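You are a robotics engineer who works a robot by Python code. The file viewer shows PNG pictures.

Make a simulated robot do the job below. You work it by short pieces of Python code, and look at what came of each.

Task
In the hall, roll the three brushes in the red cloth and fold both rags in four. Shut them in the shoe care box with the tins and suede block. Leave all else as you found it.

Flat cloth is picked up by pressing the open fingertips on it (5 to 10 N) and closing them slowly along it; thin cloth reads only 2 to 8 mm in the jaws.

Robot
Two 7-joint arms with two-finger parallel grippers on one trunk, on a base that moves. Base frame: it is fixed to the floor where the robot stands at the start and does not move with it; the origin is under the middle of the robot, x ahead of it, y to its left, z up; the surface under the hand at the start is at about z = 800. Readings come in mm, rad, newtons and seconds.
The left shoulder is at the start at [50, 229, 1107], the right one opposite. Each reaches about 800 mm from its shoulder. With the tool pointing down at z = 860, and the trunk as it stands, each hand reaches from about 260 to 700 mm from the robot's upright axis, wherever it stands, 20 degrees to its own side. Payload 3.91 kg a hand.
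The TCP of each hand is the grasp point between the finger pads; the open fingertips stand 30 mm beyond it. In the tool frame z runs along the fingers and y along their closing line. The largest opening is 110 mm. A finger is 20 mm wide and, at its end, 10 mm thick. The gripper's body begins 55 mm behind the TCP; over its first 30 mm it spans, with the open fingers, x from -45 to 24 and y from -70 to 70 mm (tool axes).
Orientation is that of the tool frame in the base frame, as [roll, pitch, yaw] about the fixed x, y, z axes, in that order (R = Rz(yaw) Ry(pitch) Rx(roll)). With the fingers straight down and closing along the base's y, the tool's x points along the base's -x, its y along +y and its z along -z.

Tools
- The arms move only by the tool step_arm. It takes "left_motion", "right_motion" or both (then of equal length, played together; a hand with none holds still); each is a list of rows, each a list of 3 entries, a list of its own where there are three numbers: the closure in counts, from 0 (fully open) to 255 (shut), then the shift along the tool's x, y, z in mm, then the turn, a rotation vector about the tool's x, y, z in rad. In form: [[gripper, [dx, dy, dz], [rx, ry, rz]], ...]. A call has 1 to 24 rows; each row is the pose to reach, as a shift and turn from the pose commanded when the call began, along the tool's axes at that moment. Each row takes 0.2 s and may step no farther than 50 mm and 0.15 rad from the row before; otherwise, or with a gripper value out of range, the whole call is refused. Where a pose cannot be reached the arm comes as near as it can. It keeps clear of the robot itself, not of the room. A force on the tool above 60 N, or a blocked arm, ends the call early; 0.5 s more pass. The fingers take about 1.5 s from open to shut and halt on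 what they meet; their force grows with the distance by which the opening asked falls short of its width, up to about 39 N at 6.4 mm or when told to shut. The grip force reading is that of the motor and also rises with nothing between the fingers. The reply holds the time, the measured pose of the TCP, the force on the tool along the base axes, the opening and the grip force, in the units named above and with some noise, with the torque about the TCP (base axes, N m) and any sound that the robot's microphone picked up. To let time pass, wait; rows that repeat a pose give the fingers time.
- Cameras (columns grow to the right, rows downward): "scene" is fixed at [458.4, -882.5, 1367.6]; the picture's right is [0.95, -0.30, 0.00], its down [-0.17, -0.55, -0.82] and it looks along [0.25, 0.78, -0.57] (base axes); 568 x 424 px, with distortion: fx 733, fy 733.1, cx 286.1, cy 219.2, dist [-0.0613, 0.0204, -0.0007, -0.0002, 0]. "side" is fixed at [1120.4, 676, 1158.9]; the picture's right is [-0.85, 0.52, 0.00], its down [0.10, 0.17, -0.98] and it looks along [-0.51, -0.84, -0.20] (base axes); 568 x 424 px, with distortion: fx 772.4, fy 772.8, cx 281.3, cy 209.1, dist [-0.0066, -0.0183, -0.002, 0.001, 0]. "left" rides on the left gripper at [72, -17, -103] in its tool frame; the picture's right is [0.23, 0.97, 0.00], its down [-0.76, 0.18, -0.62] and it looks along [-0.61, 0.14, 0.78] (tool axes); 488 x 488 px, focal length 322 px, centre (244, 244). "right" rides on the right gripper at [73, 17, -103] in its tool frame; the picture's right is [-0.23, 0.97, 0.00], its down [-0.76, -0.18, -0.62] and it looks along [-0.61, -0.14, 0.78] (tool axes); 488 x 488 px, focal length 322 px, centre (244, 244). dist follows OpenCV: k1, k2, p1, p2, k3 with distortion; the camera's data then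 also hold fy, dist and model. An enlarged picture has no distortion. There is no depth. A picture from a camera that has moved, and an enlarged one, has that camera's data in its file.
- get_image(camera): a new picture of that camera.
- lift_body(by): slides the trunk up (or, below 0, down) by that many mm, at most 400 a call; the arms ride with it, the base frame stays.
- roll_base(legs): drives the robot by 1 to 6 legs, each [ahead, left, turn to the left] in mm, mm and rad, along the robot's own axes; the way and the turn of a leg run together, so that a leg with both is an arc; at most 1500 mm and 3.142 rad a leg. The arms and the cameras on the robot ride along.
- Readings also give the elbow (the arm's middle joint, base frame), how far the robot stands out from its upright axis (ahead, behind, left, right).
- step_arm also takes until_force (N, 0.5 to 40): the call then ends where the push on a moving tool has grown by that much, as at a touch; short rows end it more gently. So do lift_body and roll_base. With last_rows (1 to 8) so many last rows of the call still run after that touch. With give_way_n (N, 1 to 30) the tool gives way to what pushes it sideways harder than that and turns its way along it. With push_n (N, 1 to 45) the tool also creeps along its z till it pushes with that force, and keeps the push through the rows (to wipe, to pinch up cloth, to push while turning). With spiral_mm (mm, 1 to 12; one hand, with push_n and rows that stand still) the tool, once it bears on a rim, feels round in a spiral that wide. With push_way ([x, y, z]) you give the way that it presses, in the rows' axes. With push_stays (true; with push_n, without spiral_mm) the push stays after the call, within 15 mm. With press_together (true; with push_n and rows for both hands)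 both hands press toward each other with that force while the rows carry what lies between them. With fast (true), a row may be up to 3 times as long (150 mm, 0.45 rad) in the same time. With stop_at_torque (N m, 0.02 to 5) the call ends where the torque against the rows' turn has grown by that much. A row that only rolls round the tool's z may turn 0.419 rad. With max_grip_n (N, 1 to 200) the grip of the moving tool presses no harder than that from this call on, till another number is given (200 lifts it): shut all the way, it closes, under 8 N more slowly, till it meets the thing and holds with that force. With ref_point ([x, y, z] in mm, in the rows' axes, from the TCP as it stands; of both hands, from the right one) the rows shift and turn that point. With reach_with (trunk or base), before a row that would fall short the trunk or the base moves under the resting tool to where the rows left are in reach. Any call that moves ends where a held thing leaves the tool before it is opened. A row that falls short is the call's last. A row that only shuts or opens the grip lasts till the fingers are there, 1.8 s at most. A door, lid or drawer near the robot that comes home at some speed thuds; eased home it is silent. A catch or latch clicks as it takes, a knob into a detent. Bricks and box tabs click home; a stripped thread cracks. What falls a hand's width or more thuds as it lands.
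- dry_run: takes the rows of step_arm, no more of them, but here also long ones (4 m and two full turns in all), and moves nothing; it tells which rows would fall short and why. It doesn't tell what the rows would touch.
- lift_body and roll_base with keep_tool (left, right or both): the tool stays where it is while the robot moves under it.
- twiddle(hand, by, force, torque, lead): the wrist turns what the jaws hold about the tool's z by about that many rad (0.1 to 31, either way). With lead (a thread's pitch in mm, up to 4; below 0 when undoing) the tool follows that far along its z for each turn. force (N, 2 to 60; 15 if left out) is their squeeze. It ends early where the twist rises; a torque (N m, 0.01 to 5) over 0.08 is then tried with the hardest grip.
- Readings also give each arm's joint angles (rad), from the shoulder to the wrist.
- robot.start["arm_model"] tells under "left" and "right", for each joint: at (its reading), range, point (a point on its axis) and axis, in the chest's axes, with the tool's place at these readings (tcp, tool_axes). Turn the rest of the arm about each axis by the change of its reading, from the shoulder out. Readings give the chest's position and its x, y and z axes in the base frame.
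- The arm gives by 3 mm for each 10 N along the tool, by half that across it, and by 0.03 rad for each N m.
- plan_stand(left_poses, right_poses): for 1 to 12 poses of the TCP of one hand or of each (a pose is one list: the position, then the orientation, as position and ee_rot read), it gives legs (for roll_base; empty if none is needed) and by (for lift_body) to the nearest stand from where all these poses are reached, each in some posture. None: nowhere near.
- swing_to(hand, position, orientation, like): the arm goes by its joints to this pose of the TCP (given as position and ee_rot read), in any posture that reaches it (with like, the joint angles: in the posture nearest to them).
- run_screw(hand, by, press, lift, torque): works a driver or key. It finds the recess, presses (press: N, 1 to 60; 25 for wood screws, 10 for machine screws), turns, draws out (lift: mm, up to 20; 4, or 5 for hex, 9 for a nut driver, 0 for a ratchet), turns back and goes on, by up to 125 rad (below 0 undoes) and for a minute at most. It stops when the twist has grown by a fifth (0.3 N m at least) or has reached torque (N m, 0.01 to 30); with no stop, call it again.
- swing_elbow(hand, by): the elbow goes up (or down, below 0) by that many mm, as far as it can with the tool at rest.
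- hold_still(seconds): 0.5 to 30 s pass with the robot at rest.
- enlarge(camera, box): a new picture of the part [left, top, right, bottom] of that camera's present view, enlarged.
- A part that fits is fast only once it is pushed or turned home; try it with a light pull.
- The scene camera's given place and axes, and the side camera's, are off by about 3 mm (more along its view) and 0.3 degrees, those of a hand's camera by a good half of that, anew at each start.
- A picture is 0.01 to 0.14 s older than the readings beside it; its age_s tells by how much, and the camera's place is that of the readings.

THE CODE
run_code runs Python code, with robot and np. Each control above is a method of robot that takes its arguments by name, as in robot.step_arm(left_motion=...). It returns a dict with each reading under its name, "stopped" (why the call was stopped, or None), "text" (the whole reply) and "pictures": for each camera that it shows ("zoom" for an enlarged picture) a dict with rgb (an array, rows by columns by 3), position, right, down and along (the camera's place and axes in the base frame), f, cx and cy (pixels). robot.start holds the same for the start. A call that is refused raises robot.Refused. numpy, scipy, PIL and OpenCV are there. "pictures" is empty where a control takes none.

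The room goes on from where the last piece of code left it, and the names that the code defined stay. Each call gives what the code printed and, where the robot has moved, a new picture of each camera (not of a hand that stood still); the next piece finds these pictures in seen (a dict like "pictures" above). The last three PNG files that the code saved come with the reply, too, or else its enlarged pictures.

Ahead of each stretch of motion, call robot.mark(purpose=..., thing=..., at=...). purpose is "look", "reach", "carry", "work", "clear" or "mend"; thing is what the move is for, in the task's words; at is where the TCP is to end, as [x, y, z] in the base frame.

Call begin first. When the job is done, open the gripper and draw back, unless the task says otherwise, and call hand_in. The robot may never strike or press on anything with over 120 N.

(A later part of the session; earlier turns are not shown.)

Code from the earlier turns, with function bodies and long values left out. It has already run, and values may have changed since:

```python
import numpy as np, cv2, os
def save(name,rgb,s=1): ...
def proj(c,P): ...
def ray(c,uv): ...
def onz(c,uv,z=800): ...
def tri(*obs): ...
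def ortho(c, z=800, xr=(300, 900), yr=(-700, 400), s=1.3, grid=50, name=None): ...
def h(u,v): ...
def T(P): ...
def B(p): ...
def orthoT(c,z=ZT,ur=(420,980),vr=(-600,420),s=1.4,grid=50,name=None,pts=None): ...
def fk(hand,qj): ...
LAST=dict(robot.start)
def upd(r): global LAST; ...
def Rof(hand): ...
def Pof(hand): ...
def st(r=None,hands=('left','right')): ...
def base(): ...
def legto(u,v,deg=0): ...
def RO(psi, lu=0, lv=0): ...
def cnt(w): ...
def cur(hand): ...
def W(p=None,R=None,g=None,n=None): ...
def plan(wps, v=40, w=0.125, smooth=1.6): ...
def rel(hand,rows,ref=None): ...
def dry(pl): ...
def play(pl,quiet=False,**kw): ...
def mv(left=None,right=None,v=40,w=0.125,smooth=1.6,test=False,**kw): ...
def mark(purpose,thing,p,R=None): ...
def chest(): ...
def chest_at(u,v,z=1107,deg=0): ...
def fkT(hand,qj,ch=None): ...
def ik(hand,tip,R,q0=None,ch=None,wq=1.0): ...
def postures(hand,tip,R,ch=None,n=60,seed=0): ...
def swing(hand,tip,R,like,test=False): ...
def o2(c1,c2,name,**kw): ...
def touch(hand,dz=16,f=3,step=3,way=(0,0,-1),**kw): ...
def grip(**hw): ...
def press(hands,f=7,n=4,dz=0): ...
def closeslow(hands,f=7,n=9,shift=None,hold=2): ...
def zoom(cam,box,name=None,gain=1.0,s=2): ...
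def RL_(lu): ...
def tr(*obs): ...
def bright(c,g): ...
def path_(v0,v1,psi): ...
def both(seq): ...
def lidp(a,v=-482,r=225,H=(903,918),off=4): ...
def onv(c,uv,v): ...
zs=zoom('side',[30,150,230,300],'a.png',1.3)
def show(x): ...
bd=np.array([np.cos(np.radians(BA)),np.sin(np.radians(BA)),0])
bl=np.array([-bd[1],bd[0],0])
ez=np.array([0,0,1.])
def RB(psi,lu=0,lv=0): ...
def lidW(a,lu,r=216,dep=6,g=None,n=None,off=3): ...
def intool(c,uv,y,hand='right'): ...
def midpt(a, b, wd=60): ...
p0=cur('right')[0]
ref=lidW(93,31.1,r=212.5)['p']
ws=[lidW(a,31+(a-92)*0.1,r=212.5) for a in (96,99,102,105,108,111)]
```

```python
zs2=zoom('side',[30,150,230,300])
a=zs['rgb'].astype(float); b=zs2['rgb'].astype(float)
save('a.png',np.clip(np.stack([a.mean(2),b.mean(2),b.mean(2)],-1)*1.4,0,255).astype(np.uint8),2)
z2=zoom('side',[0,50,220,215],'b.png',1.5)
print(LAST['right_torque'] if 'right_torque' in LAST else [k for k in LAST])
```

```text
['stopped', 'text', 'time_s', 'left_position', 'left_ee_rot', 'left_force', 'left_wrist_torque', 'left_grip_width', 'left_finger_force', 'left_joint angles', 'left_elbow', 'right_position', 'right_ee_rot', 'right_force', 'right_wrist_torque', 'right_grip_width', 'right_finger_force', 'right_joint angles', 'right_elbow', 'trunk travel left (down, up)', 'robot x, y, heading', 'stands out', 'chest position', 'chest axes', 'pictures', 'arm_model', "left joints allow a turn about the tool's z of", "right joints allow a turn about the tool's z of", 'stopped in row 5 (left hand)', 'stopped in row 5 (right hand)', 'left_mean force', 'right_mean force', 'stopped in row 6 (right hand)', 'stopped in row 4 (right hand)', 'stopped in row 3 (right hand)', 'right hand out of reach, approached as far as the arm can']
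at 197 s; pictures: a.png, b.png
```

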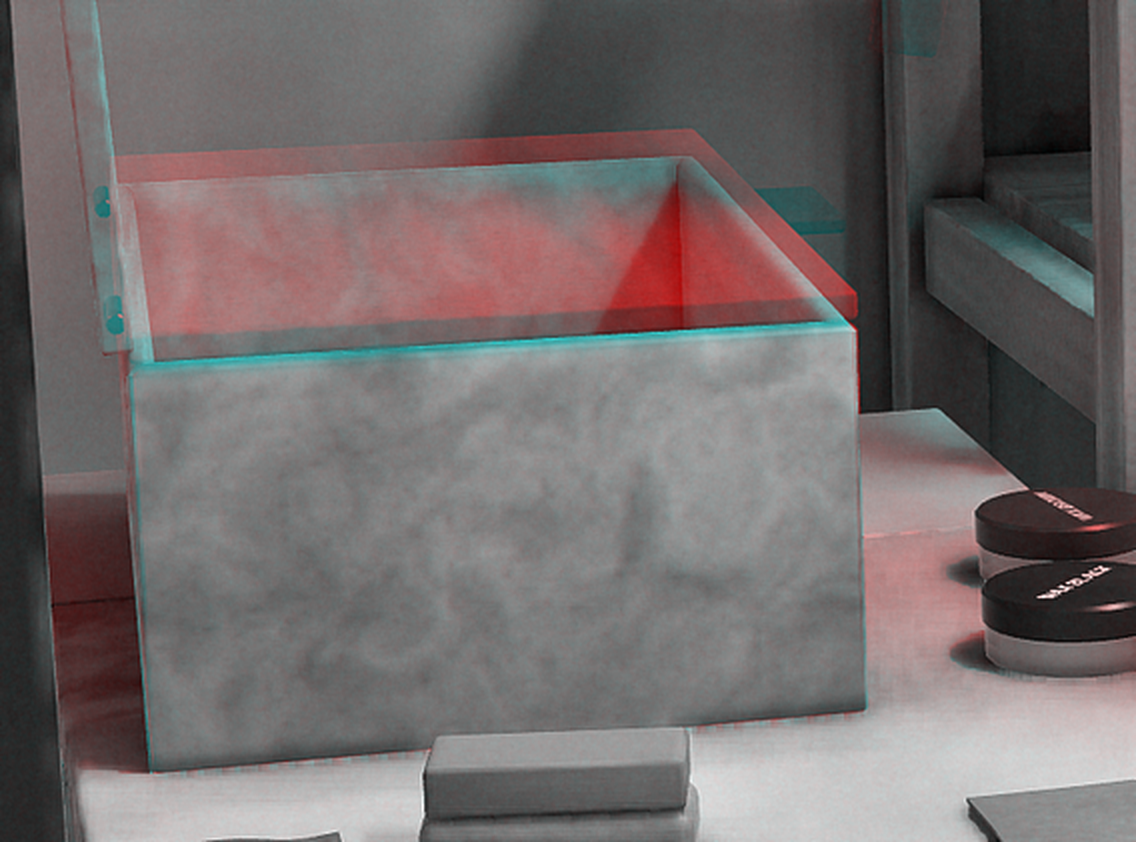

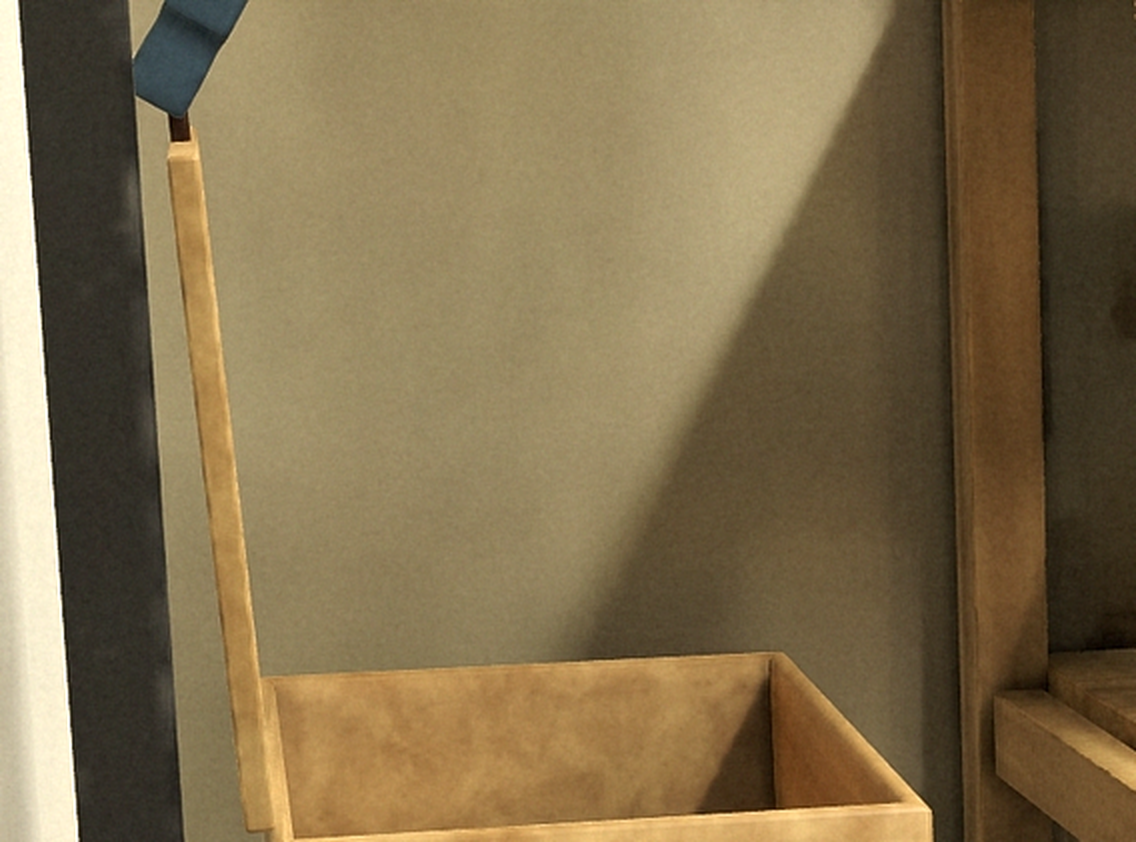

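```python
import cv2
def boxshift():
    z=zoom('side',[30,150,230,300]); 
    A=cv2.GaussianBlur(zs2['rgb'].astype(np.float32).mean(2),(0,0),1.2); Bm=cv2.GaussianBlur(z['rgb'].astype(np.float32).mean(2),(0,0),1.2)
    t=A[150:185,395:440]; res=cv2.matchTemplate(Bm[130:205,375:460],t,cv2.TM_CCOEFF_NORMED); iy,ix=np.unravel_index(res.argmax(),res.shape)
    return ix-20,iy-20
p0=cur('right')[0]; a0=94.2; ref=lidW(a0,31.2,r=212.5)['p']
for a in (98.5,102,105):
    w_=lidW(a,31.2+(a-a0)*0.1,r=212.5); w_['p']=w_['p']-ref+p0
    r=mv(right=[w_],v=5,smooth=0.5,until_force=8)
    s_=boxshift(); F=T(LAST['right_force']); print(a,s_,F)
    if r['stopped'] or s_[1]<=-2 or F[0]<-3: break
z1=zoom('right',[100,60,400,360],'a.png',1.2)
```

```text
right tcp [ 918.3 -468.8 1154.5] tip [ 933.9 -469.6 1128.9] z [ 0.52 -0.03 -0.85] x [-0.85  0.04 -0.52] F [-3.1  0.2  0.3] w 60.0 ff 11.9 elb [ 548.9 -374.2 1224.1] q [ 1.94  1.26 -1.54  0.7   1.45 -1.36 -0.2 ]
  > right joints allow a turn about the tool's z of: [3.142, -2.793]
98.5 (np.int64(-9), np.int64(-14)) [-3.1  0.2  0.3]
at 198 s; pictures: scene, right, side, a.png
```

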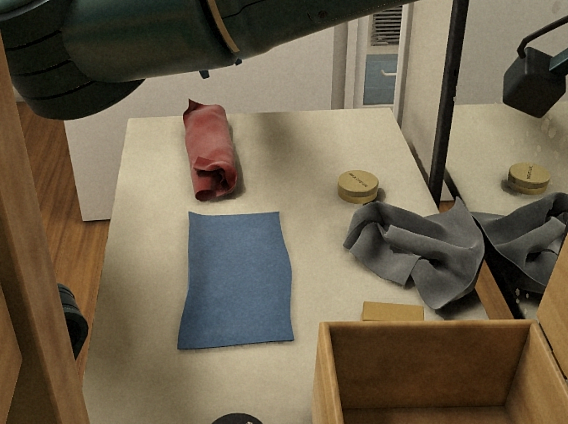

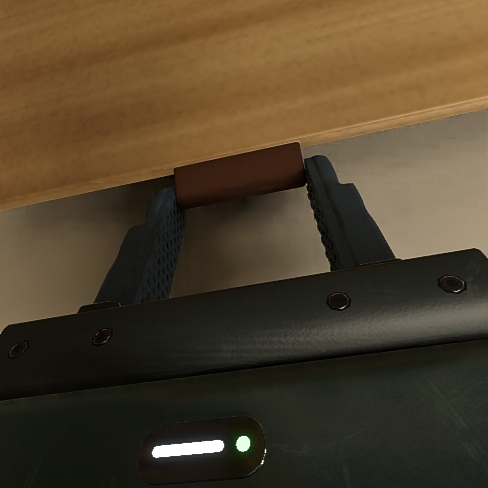

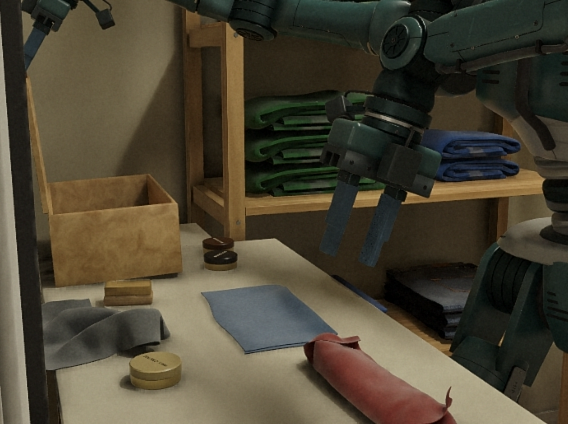

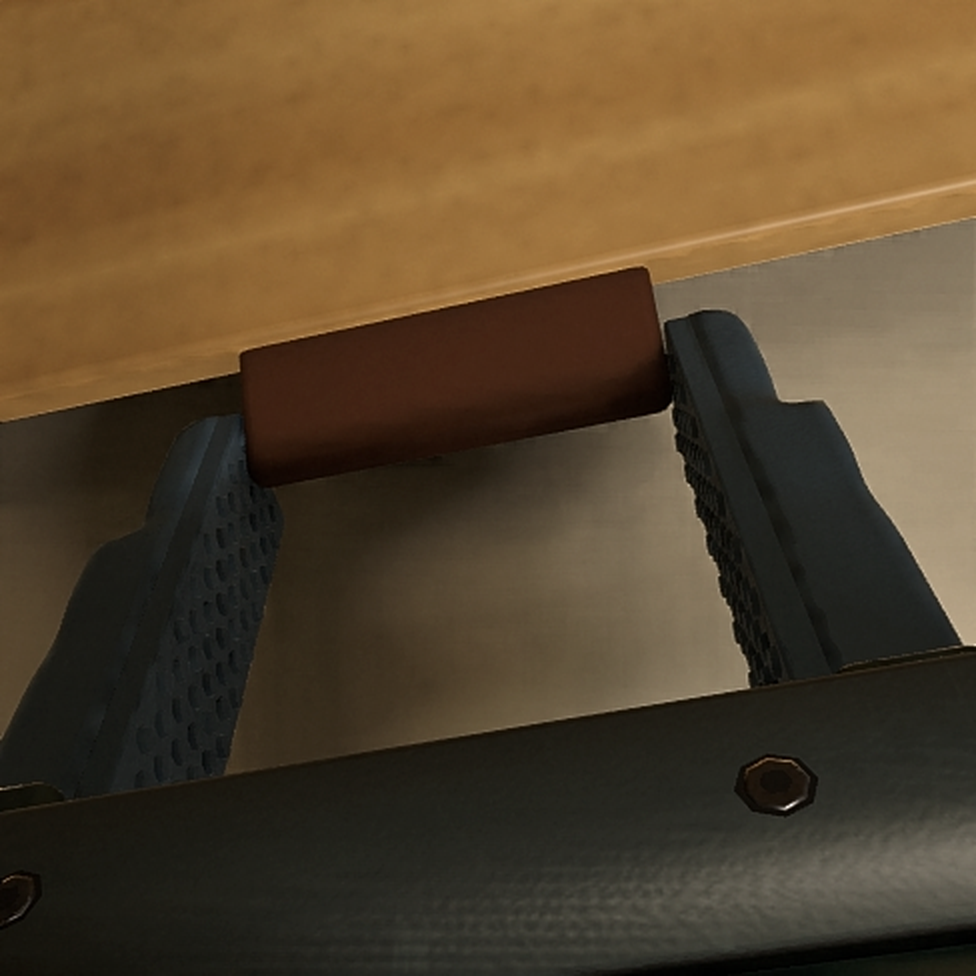

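```python
mark('mend','shoe care box',(919.5,-468.8,1129.8),RB(180,31.3))
mv(right=[W((919.5,-468.8,1129.8),RB(180,31.3))],v=4,smooth=0.8)
print(boxshift())
LID_OPEN=cur('right')
mark('clear','shoe care box lid',(890,-460,1165),RB(180,28))
grip(right=78)
p,R=cur('right')
mv(right=[W(p+[-12,0,30],R,80)],v=20,smooth=0.8)
print(boxshift())
z2=zoom('side',[0,50,330,297],'b.png',1.5)
```

```text
right tcp [ 904.2 -468.  1155.4] tip [ 919.8 -468.7 1129.8] z [ 0.52 -0.02 -0.85] x [-0.85  0.04 -0.52] F [-2.7  0.3  1.1] w 60.0 ff 11.3 elb [ 532.3 -387.9 1216.8] q [ 1.95  1.33 -1.53  0.82  1.44 -1.38 -0.15]
  > right joints allow a turn about the tool's z of: [3.142, -2.793]
(np.int64(0), np.int64(0))
right tcp [ 905.1 -468.1 1155.5] tip [ 920.8 -468.8 1129.9] z [ 0.52 -0.02 -0.85] x [-0.85  0.04 -0.52] F [0.2 0.2 0.2] w 78.0 ff 0.1 elb [ 533.2 -387.7 1217. ] q [ 1.95  1.33 -1.53  0.82  1.44 -1.38 -0.15]
  > right joints allow a turn about the tool's z of: [3.142, -2.793]
right tcp [ 892.8 -468.5 1184.4] tip [ 908.4 -469.2 1158.8] z [ 0.52 -0.02 -0.85] x [-0.85  0.04 -0.52] F [ 0.3  0.3 -0.4] w 78.0 ff 0.0 elb [ 530.2 -388.4 1223.9] q [ 2.02  1.33 -1.5   0.84  1.38 -1.47 -0.15]
  > right joints allow a turn about the tool's z of: [3.142, -2.793]
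(np.int64(0), np.int64(0))
at 202 s; pictures: scene, right, side, b.png
```

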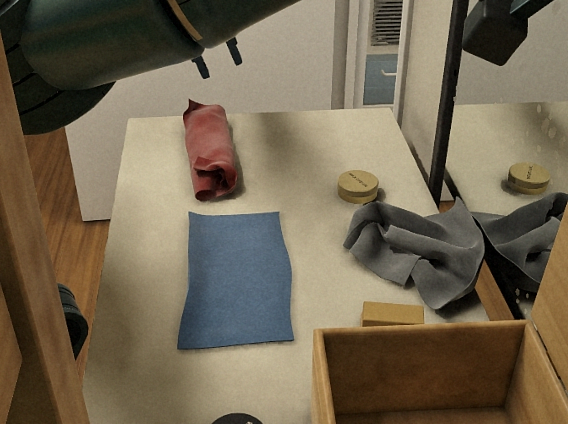

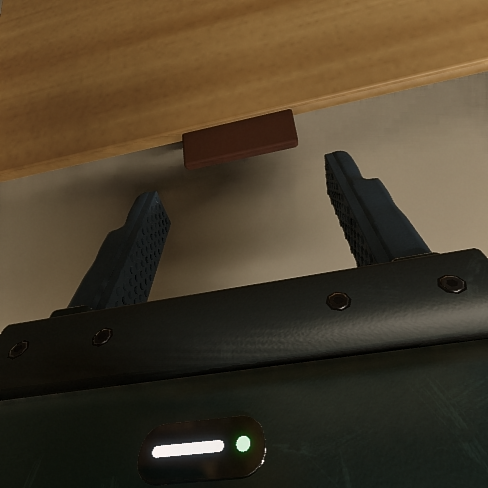

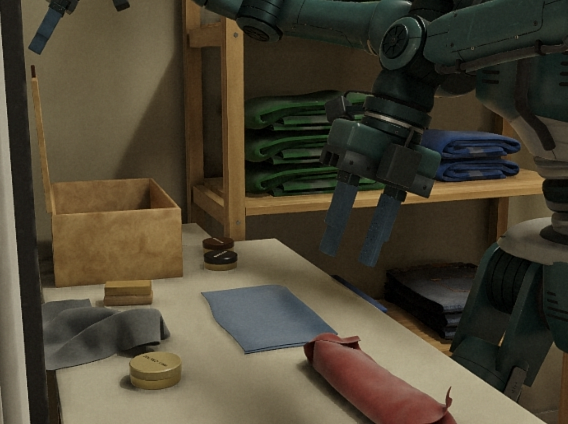

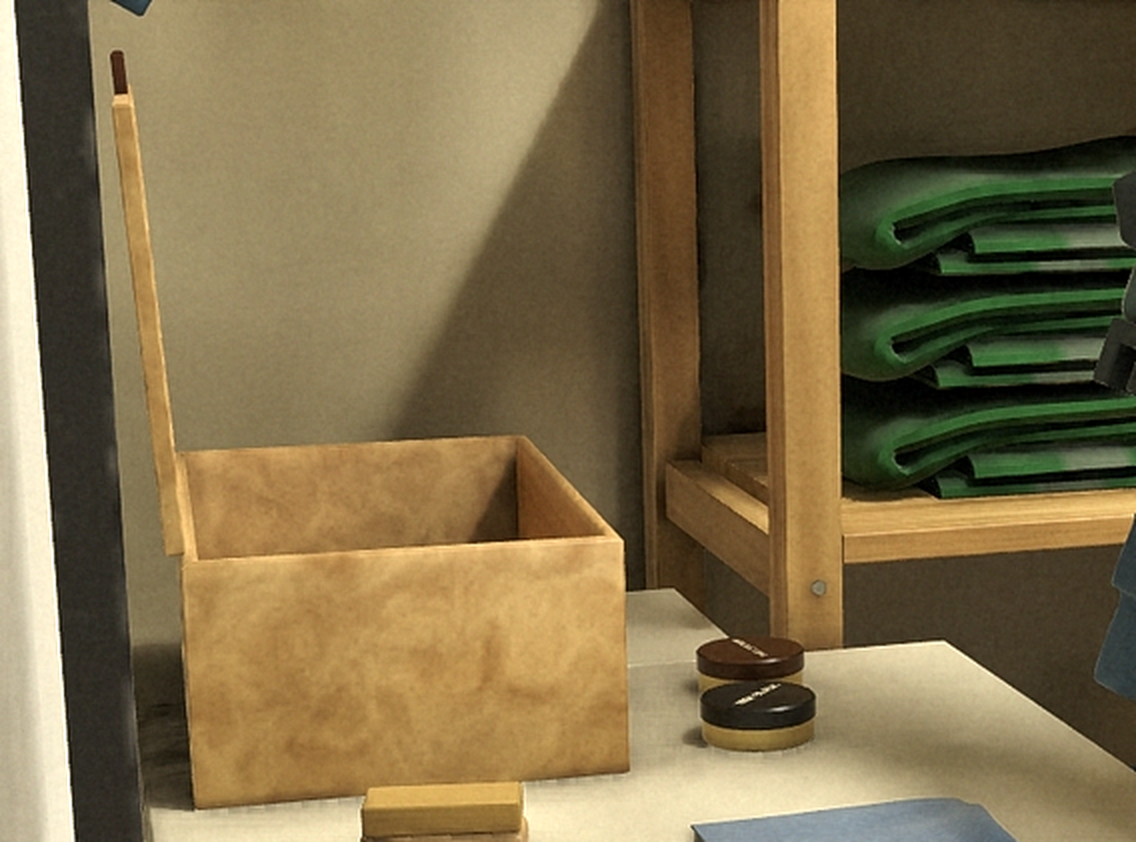

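```python
print([T(onz(seen['scene'],p,804)) for p in ((188,212),(280,211),(294,341),(177,349))])
mark('reach','blue rag',(648,-72,840),RO(180))
mv(right=[W((840,-450,1150),RO(180,18),80),W((770,-385,1060),RO(180,-6),80)],v=40)
zb=zoom('right',[0,0,488,488],'a.png',1.4)
```

```text
[array([580.7,  61.9, 804. ]), array([705.3,  51.8, 804. ]), array([ 697.4, -198. ,  804. ]), array([ 571.2, -197.9,  804. ])]
right tcp [ 772.8 -385.  1088.8] tip [ 769.7 -385.2 1059. ] z [-0.1  -0.01 -0.99] x [-0.99 -0.    0.1 ] F [-0.3 -0.2 -0.3] w 78.0 ff 0.1 elb [ 504.  -408.1 1197. ] q [ 1.85  1.46 -1.57  1.28  1.53 -1.95  0.15]
  > right joints allow a turn about the tool's z of: [2.793, -3.142]
at 204 s; pictures: scene, right, side, a.png
```

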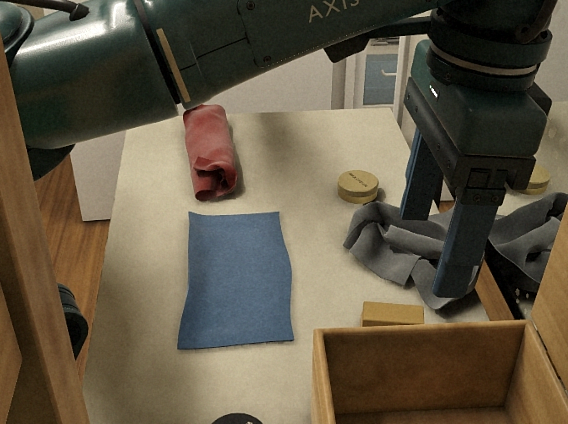

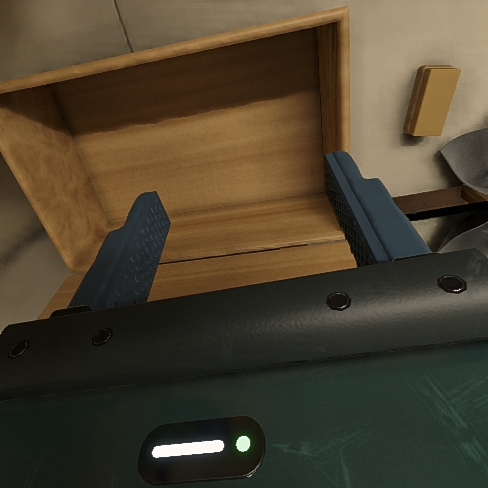

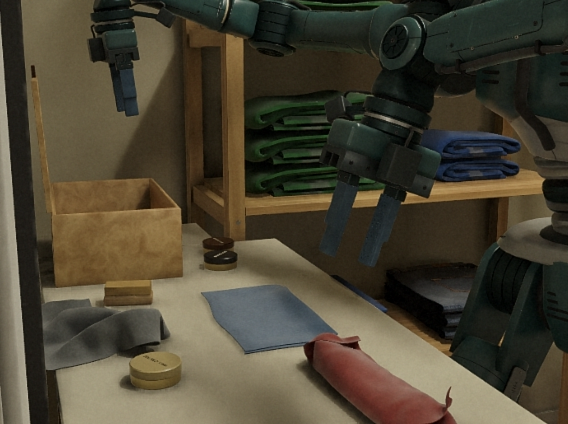

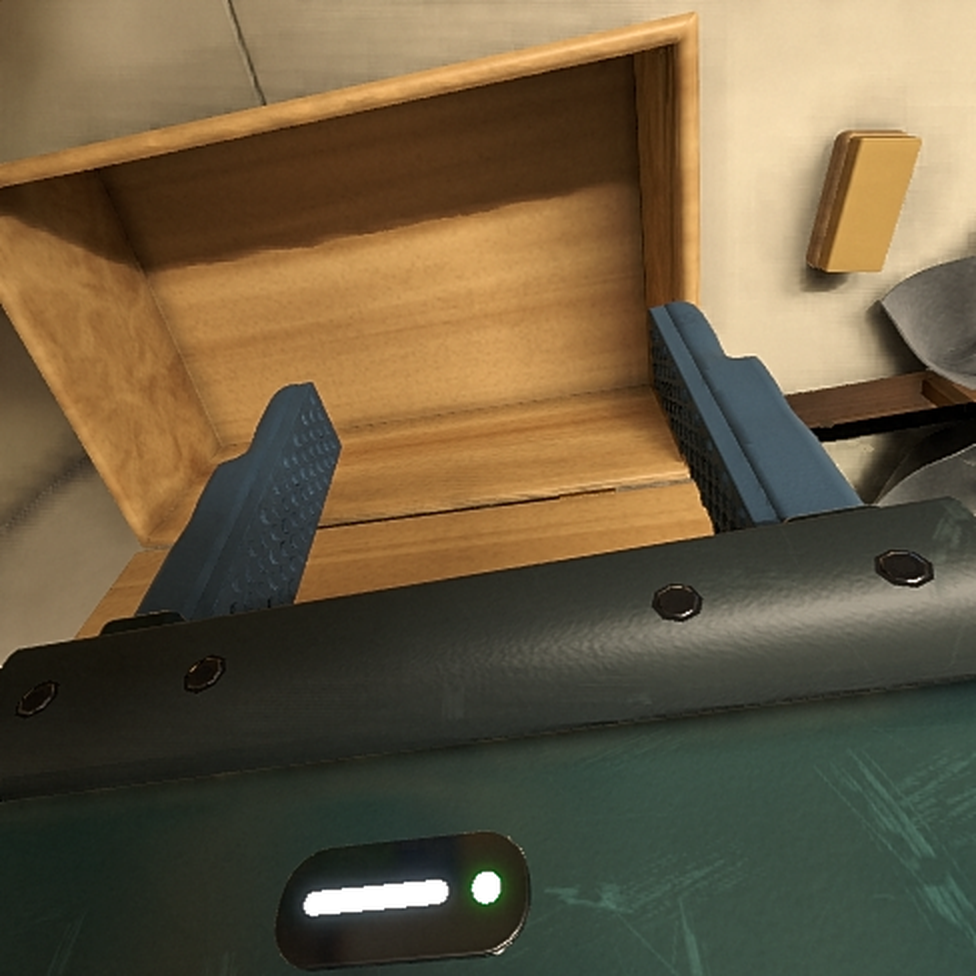

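```python
for z in (914,918): print(z,[T(onz(zb,h(*p),z)) for p in ((696,13),(676,44),(0,187),(143,547),(146,535))])
for z in (807,811): print(z,[T(onz(zb,h(*p),z)) for p in ((634,55),(100,168),(222,447),(652,385))])
print('block',[T(onz(zb,h(*p),834)) for p in ((860,138),(920,138),(880,271),(828,271))])
mv(right=[W((700,-210,985),RO(179,0),80),W((643,-71,860),RO(178),80)],v=40)
zb2=zoom('right',[0,0,488,488],'a.png',1.4)
```

```text
914 [array([ 708.2, -299.9,  914. ]), array([ 715.7, -307.4,  914. ]), array([ 702.5, -580.2,  914. ]), array([ 886.1, -617.8,  914. ]), array([ 878.6, -611.7,  914. ])]
918 [array([ 708.2, -300.8,  918. ]), array([ 715.6, -308.2,  918. ]), array([ 702.7, -577.2,  918. ]), array([ 883.6, -614.2,  918. ]), array([ 876.2, -608.2,  918. ])]
807 [array([ 717.3, -305.5,  807. ]), array([ 703.3, -598.9,  807. ]), array([ 882. , -610.7,  807. ]), array([ 898.3, -312.8,  807. ])]
811 [array([ 717.3, -306.1,  811. ]), array([ 703.4, -596.5,  811. ]), array([ 880.3, -608.3,  811. ]), array([ 896.3, -313.4,  811. ])]
block [array([ 775.5, -205.8,  834. ]), array([ 781.9, -177.5,  834. ]), array([ 844.3, -190.4,  834. ]), array([ 838.2, -217.6,  834. ])]
right tcp [643.3 -70.7 889.9] tip [643.3 -70.7 859.9] z [ 0.  0. -1.] x [-1.    0.03 -0.  ] F [0.5 0.  0.4] w 78.0 ff 0.0 elb [ 578.2 -349.3 1172.2] q [ 1.55  1.16 -1.92  2.19  1.34 -1.27  1.45]
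  > right joints allow a turn about the tool's z of: [1.571, -4.363]
at 207 s; pictures: scene, right, side, a.png
```

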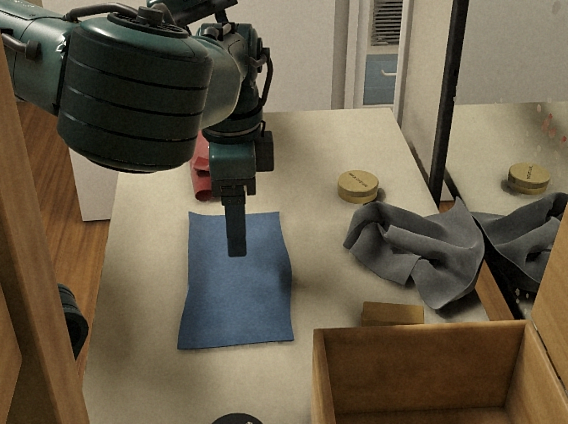

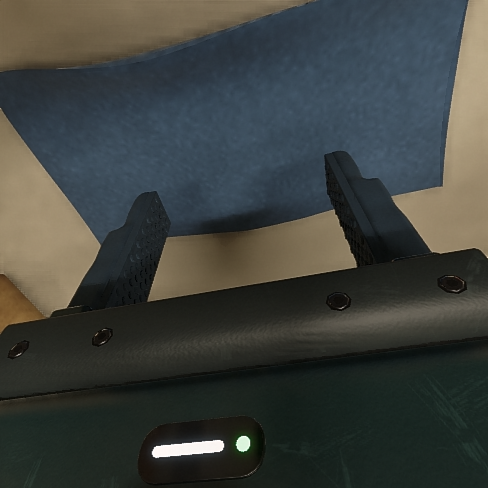

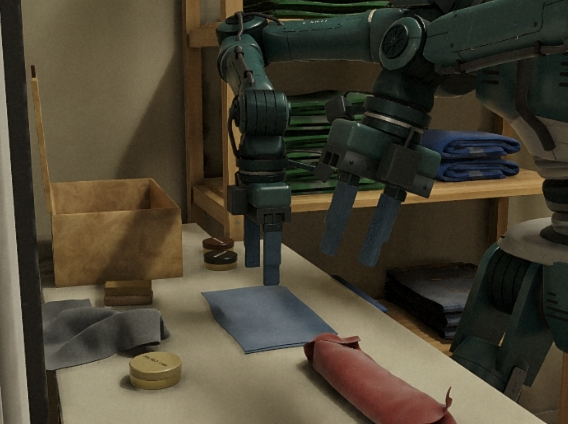

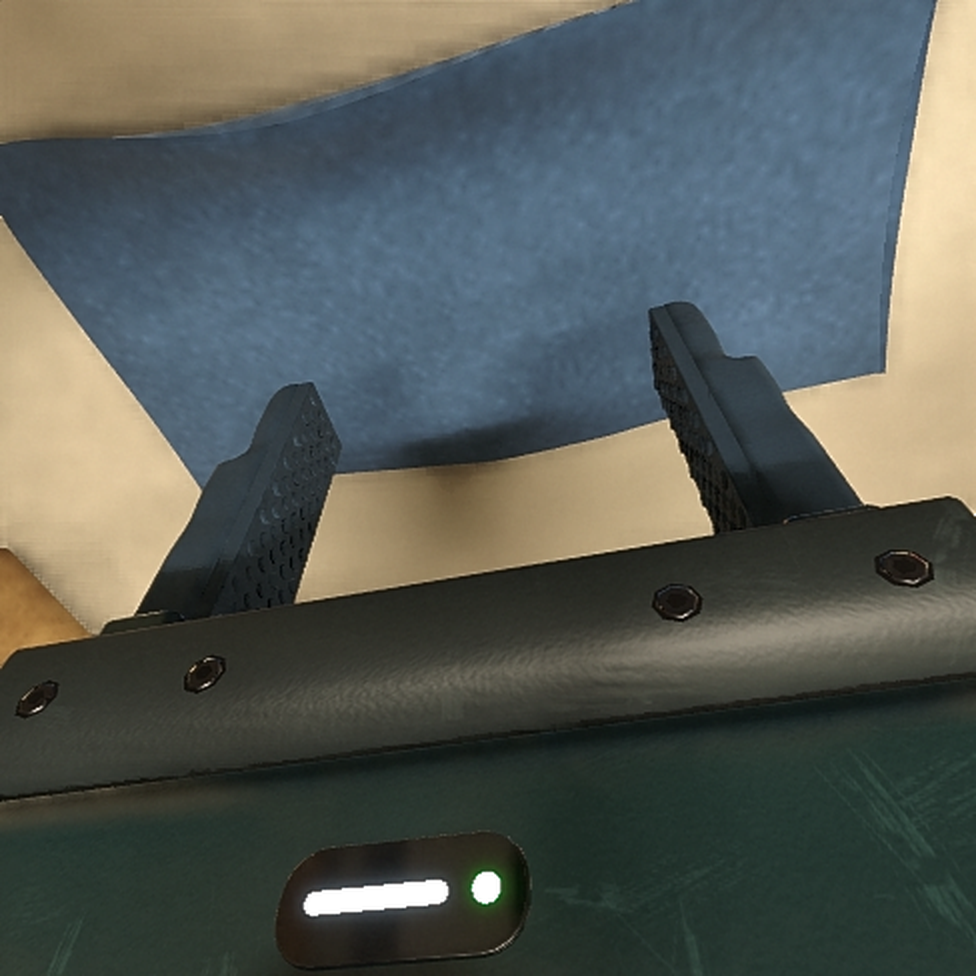

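```python
BC=np.array([799.,-457.,0.])
def BX(s,t,z): return BC+s*bd+t*bl+z*ez
for p in ((884,373),(896,230),(934,5),(0,215),(100,350),(200,486),(300,103),(420,68),(470,464)):
    print(p,T(onz(zb2,h(*p),804)))
orthoT(zb2,804,(540,760),(-240,100),3,20,'a.png')
```

```text
(884, 373) [703.4  47.9 804. ]
(896, 230) [655.8  46.2 804. ]
(934, 5) [603.6  48.6 804. ]
(0, 215) [ 585.9 -195.7  804. ]
(100, 350) [ 628.8 -194.5  804. ]
(200, 486) [ 686.5 -193.2  804. ]
(300, 103) [ 583.  -103.2  804. ]
(420, 68) [583.9 -71.5 804. ]
(470, 464) [703.2 -93.4 804. ]
at 207 s; pictures: a.png
```

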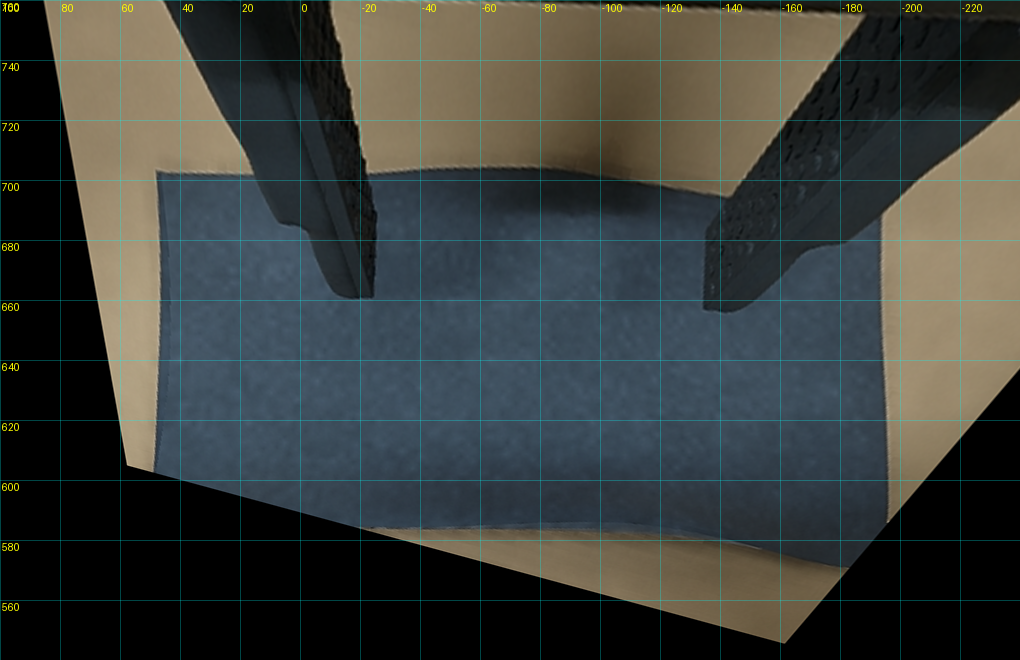

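```python
mv(right=[W((644,-74,808),RO(179),78)],v=25)
press(['right'],7,4)
mark('work','blue rag',(644,-74,803))
closeslow(['right'],7,14)
zoom('side',[180,220,380,370],'a.png',1.4)
```

```text
right tcp [644.6 -74.4 837.8] tip [644.6 -74.5 807.8] z [-0. -0. -1.] x [-1.    0.01 -0.  ] F [-0.1  0.2 -0.1] w 78.0 ff 0.0 elb [ 584.8 -341.  1153. ] q [ 1.43  1.11 -1.96  2.1   1.23 -1.17  1.43]
  > right joints allow a turn about the tool's z of: [1.571, -4.538]
right tcp [644.7 -73.7 832.5] tip [644.8 -73.5 802.5] z [ 0.    0.01 -1.  ] x [-1.    0.01 -0.  ] F [-0.5 -1.8  9.8] w 77.8 ff 0.0 elb [ 584.5 -339.8 1150. ] q [ 1.41  1.11 -1.96  2.09  1.22 -1.14  1.43]
  > right joints allow a turn about the tool's z of: [1.571, -4.538]
right tcp [645.1 -73.7 832.5] tip [645.3 -73.5 802.5] z [ 0.01  0.01 -1.  ] x [-1.    0.02 -0.  ] F [-0.1  0.1  7.3] w 3.1 ff 38.8 elb [ 584.5 -339.8 1150. ] q [ 1.41  1.11 -1.96  2.1   1.21 -1.15  1.44]
  > right joints allow a turn about the tool's z of: [1.571, -4.538]
at 215 s; pictures: scene, right, side, a.png
```

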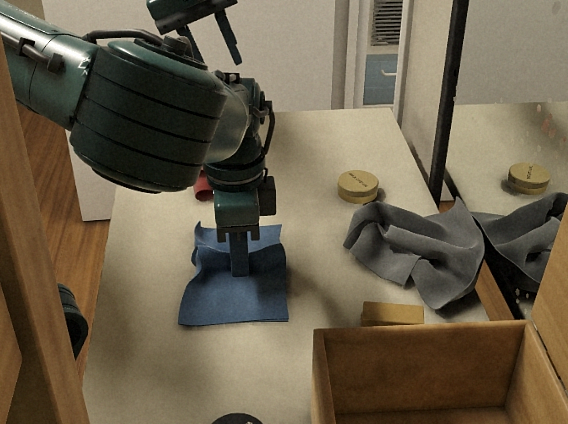

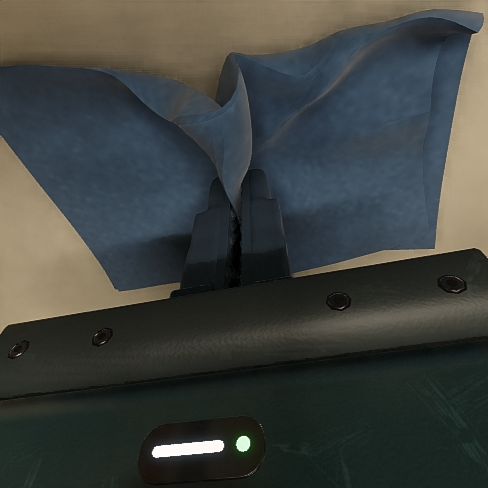

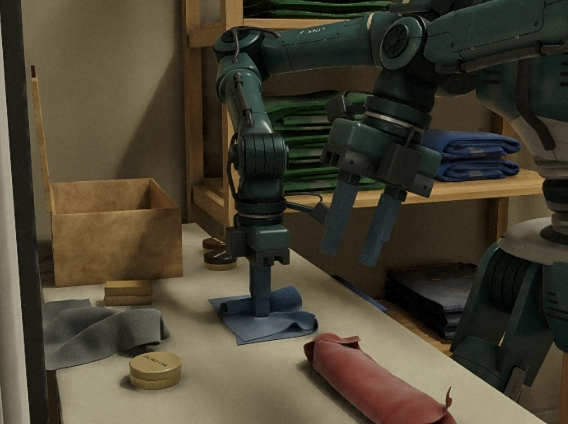

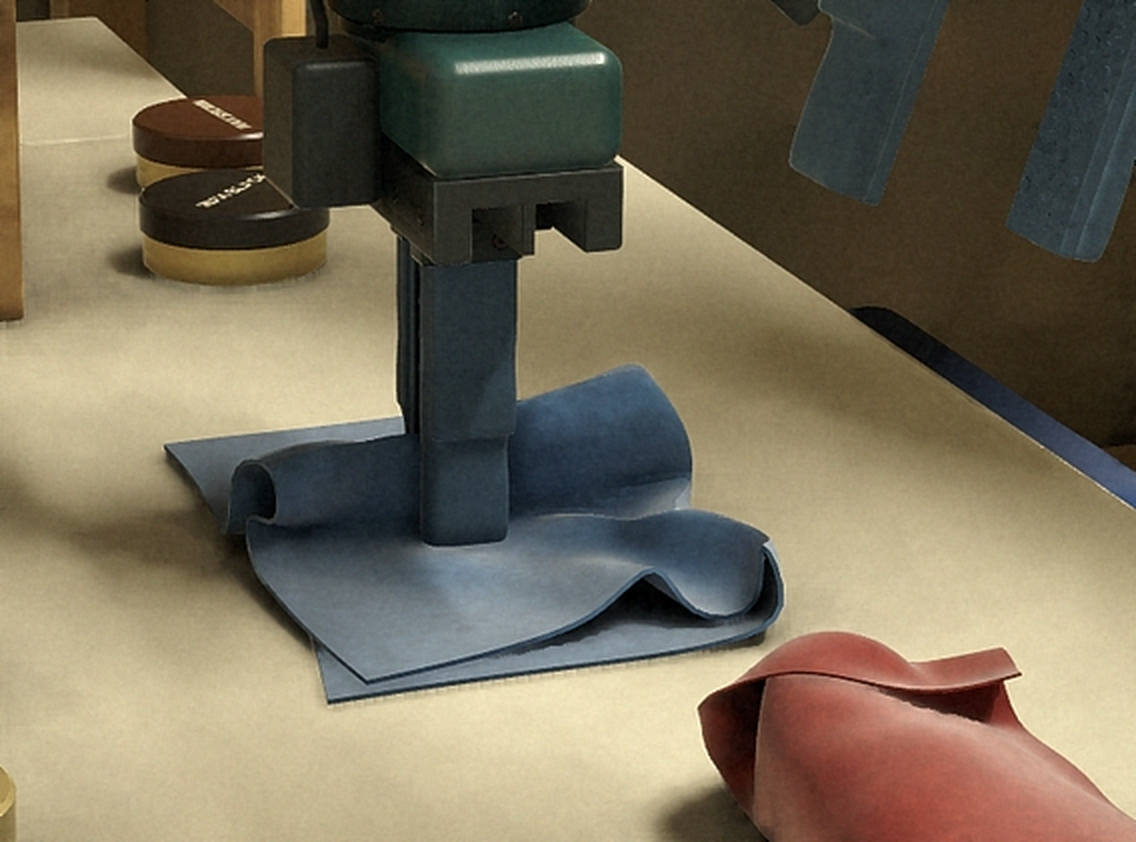

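```python
zoom('side',[205,285,275,337],'a.png',2.2)
zoom('scene',[165,205,315,335],'b.png',1.6)
zoom('right',[120,20,360,260],'c.png',2.0)
```

```text
at 215 s; pictures: a.png, b.png, c.png
```

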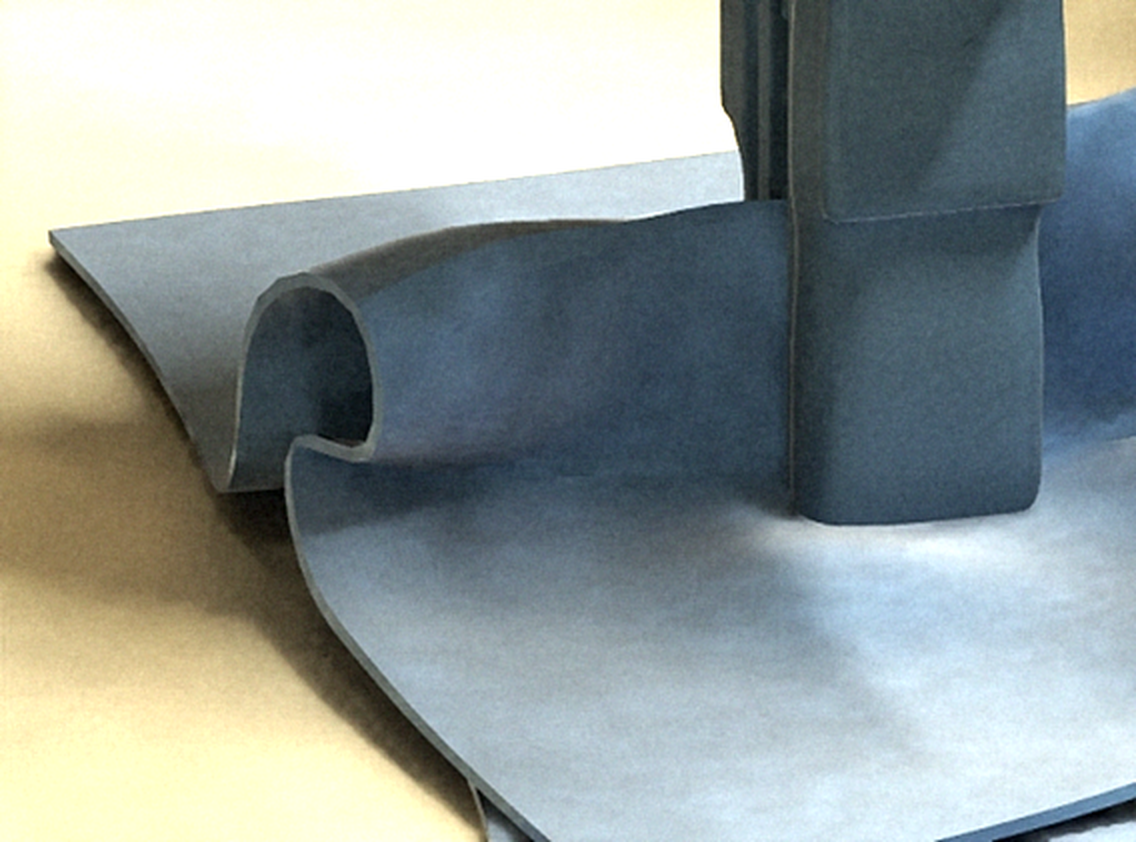

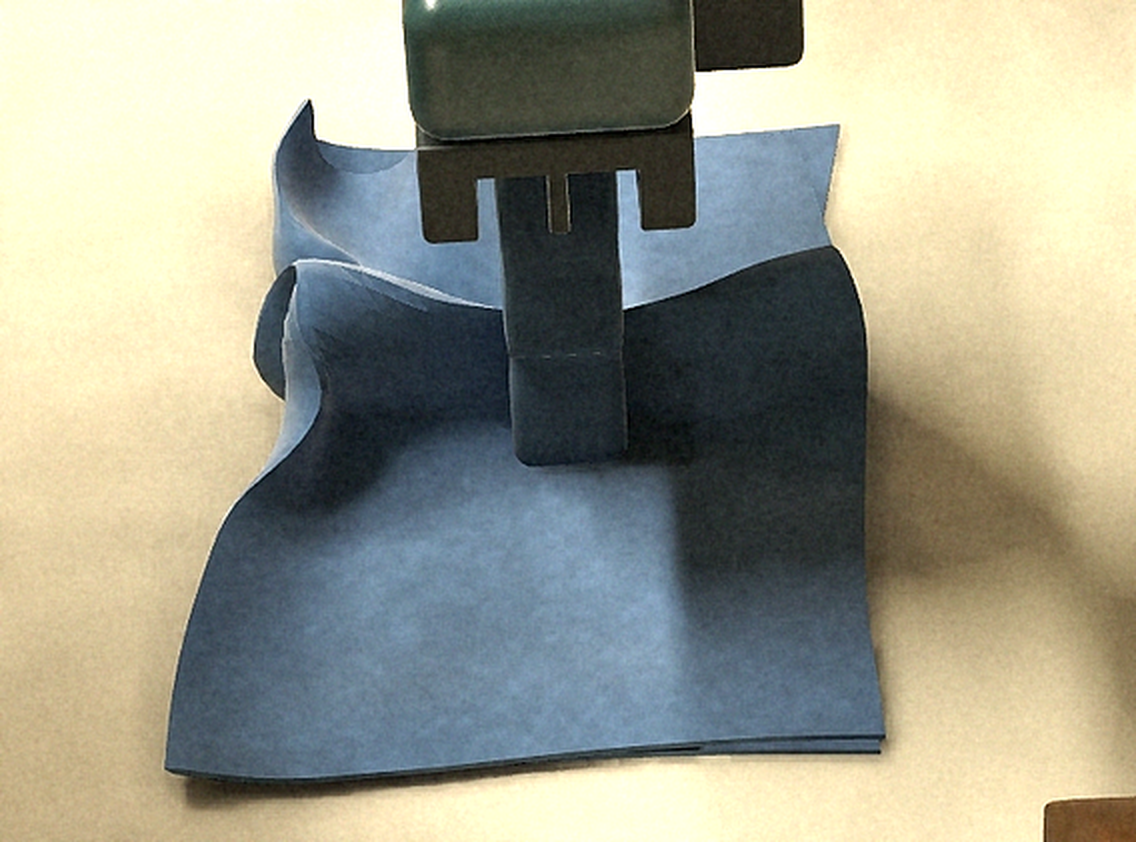

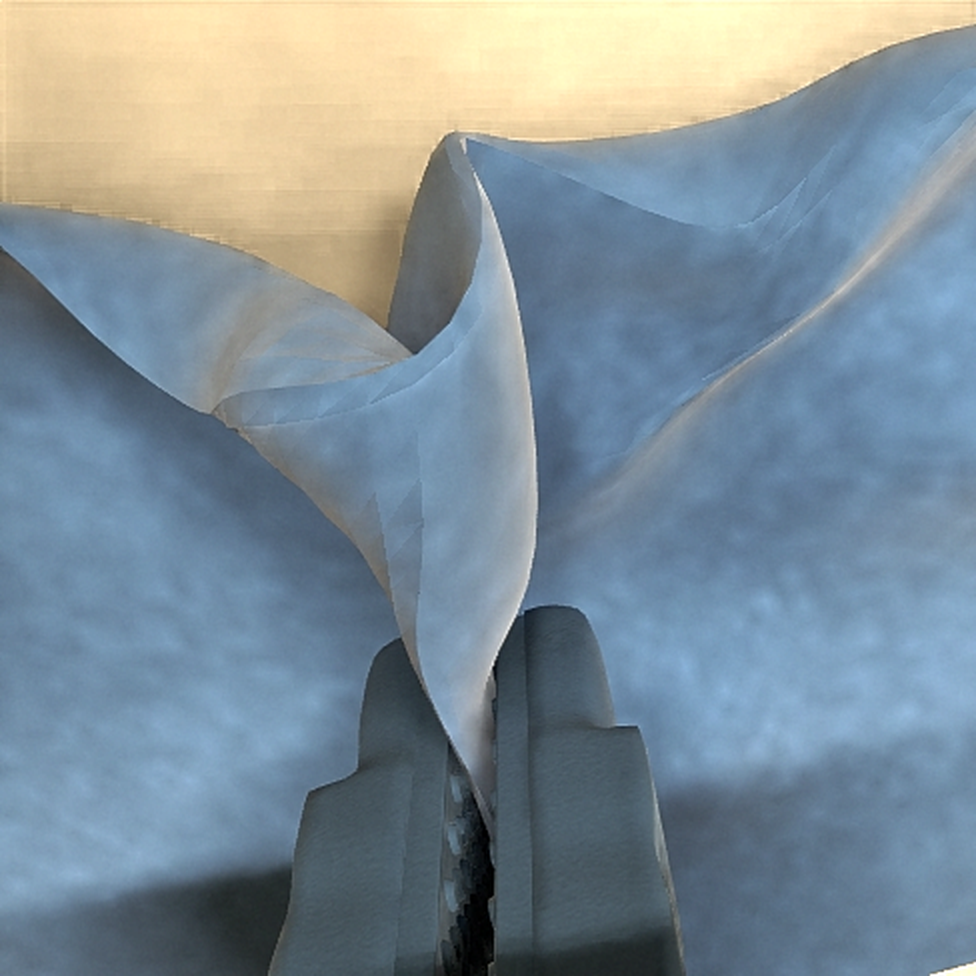

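```python
p,R=cur('right')
mv(right=[W((p[0],p[1],840),R,0)],v=15,smooth=0.8)
zoom('side',[200,262,330,359],'a.png',1.9)
zoom('scene',[165,195,315,335],'b.png',1.5)
```

```text
right tcp [644.3 -73.6 867. ] tip [644.4 -73.4 837. ] z [ 0.  0. -1.] x [-1.    0.02 -0.  ] F [ 0.1  0.4 -0.5] w 3.1 ff 38.8 elb [ 578.2 -349.4 1161. ] q [ 1.47  1.15 -1.92  2.16  1.28 -1.23  1.42]
  > right joints allow a turn about the tool's z of: [1.571, -4.363]
at 216 s; pictures: scene, right, side, a.png, b.png
```

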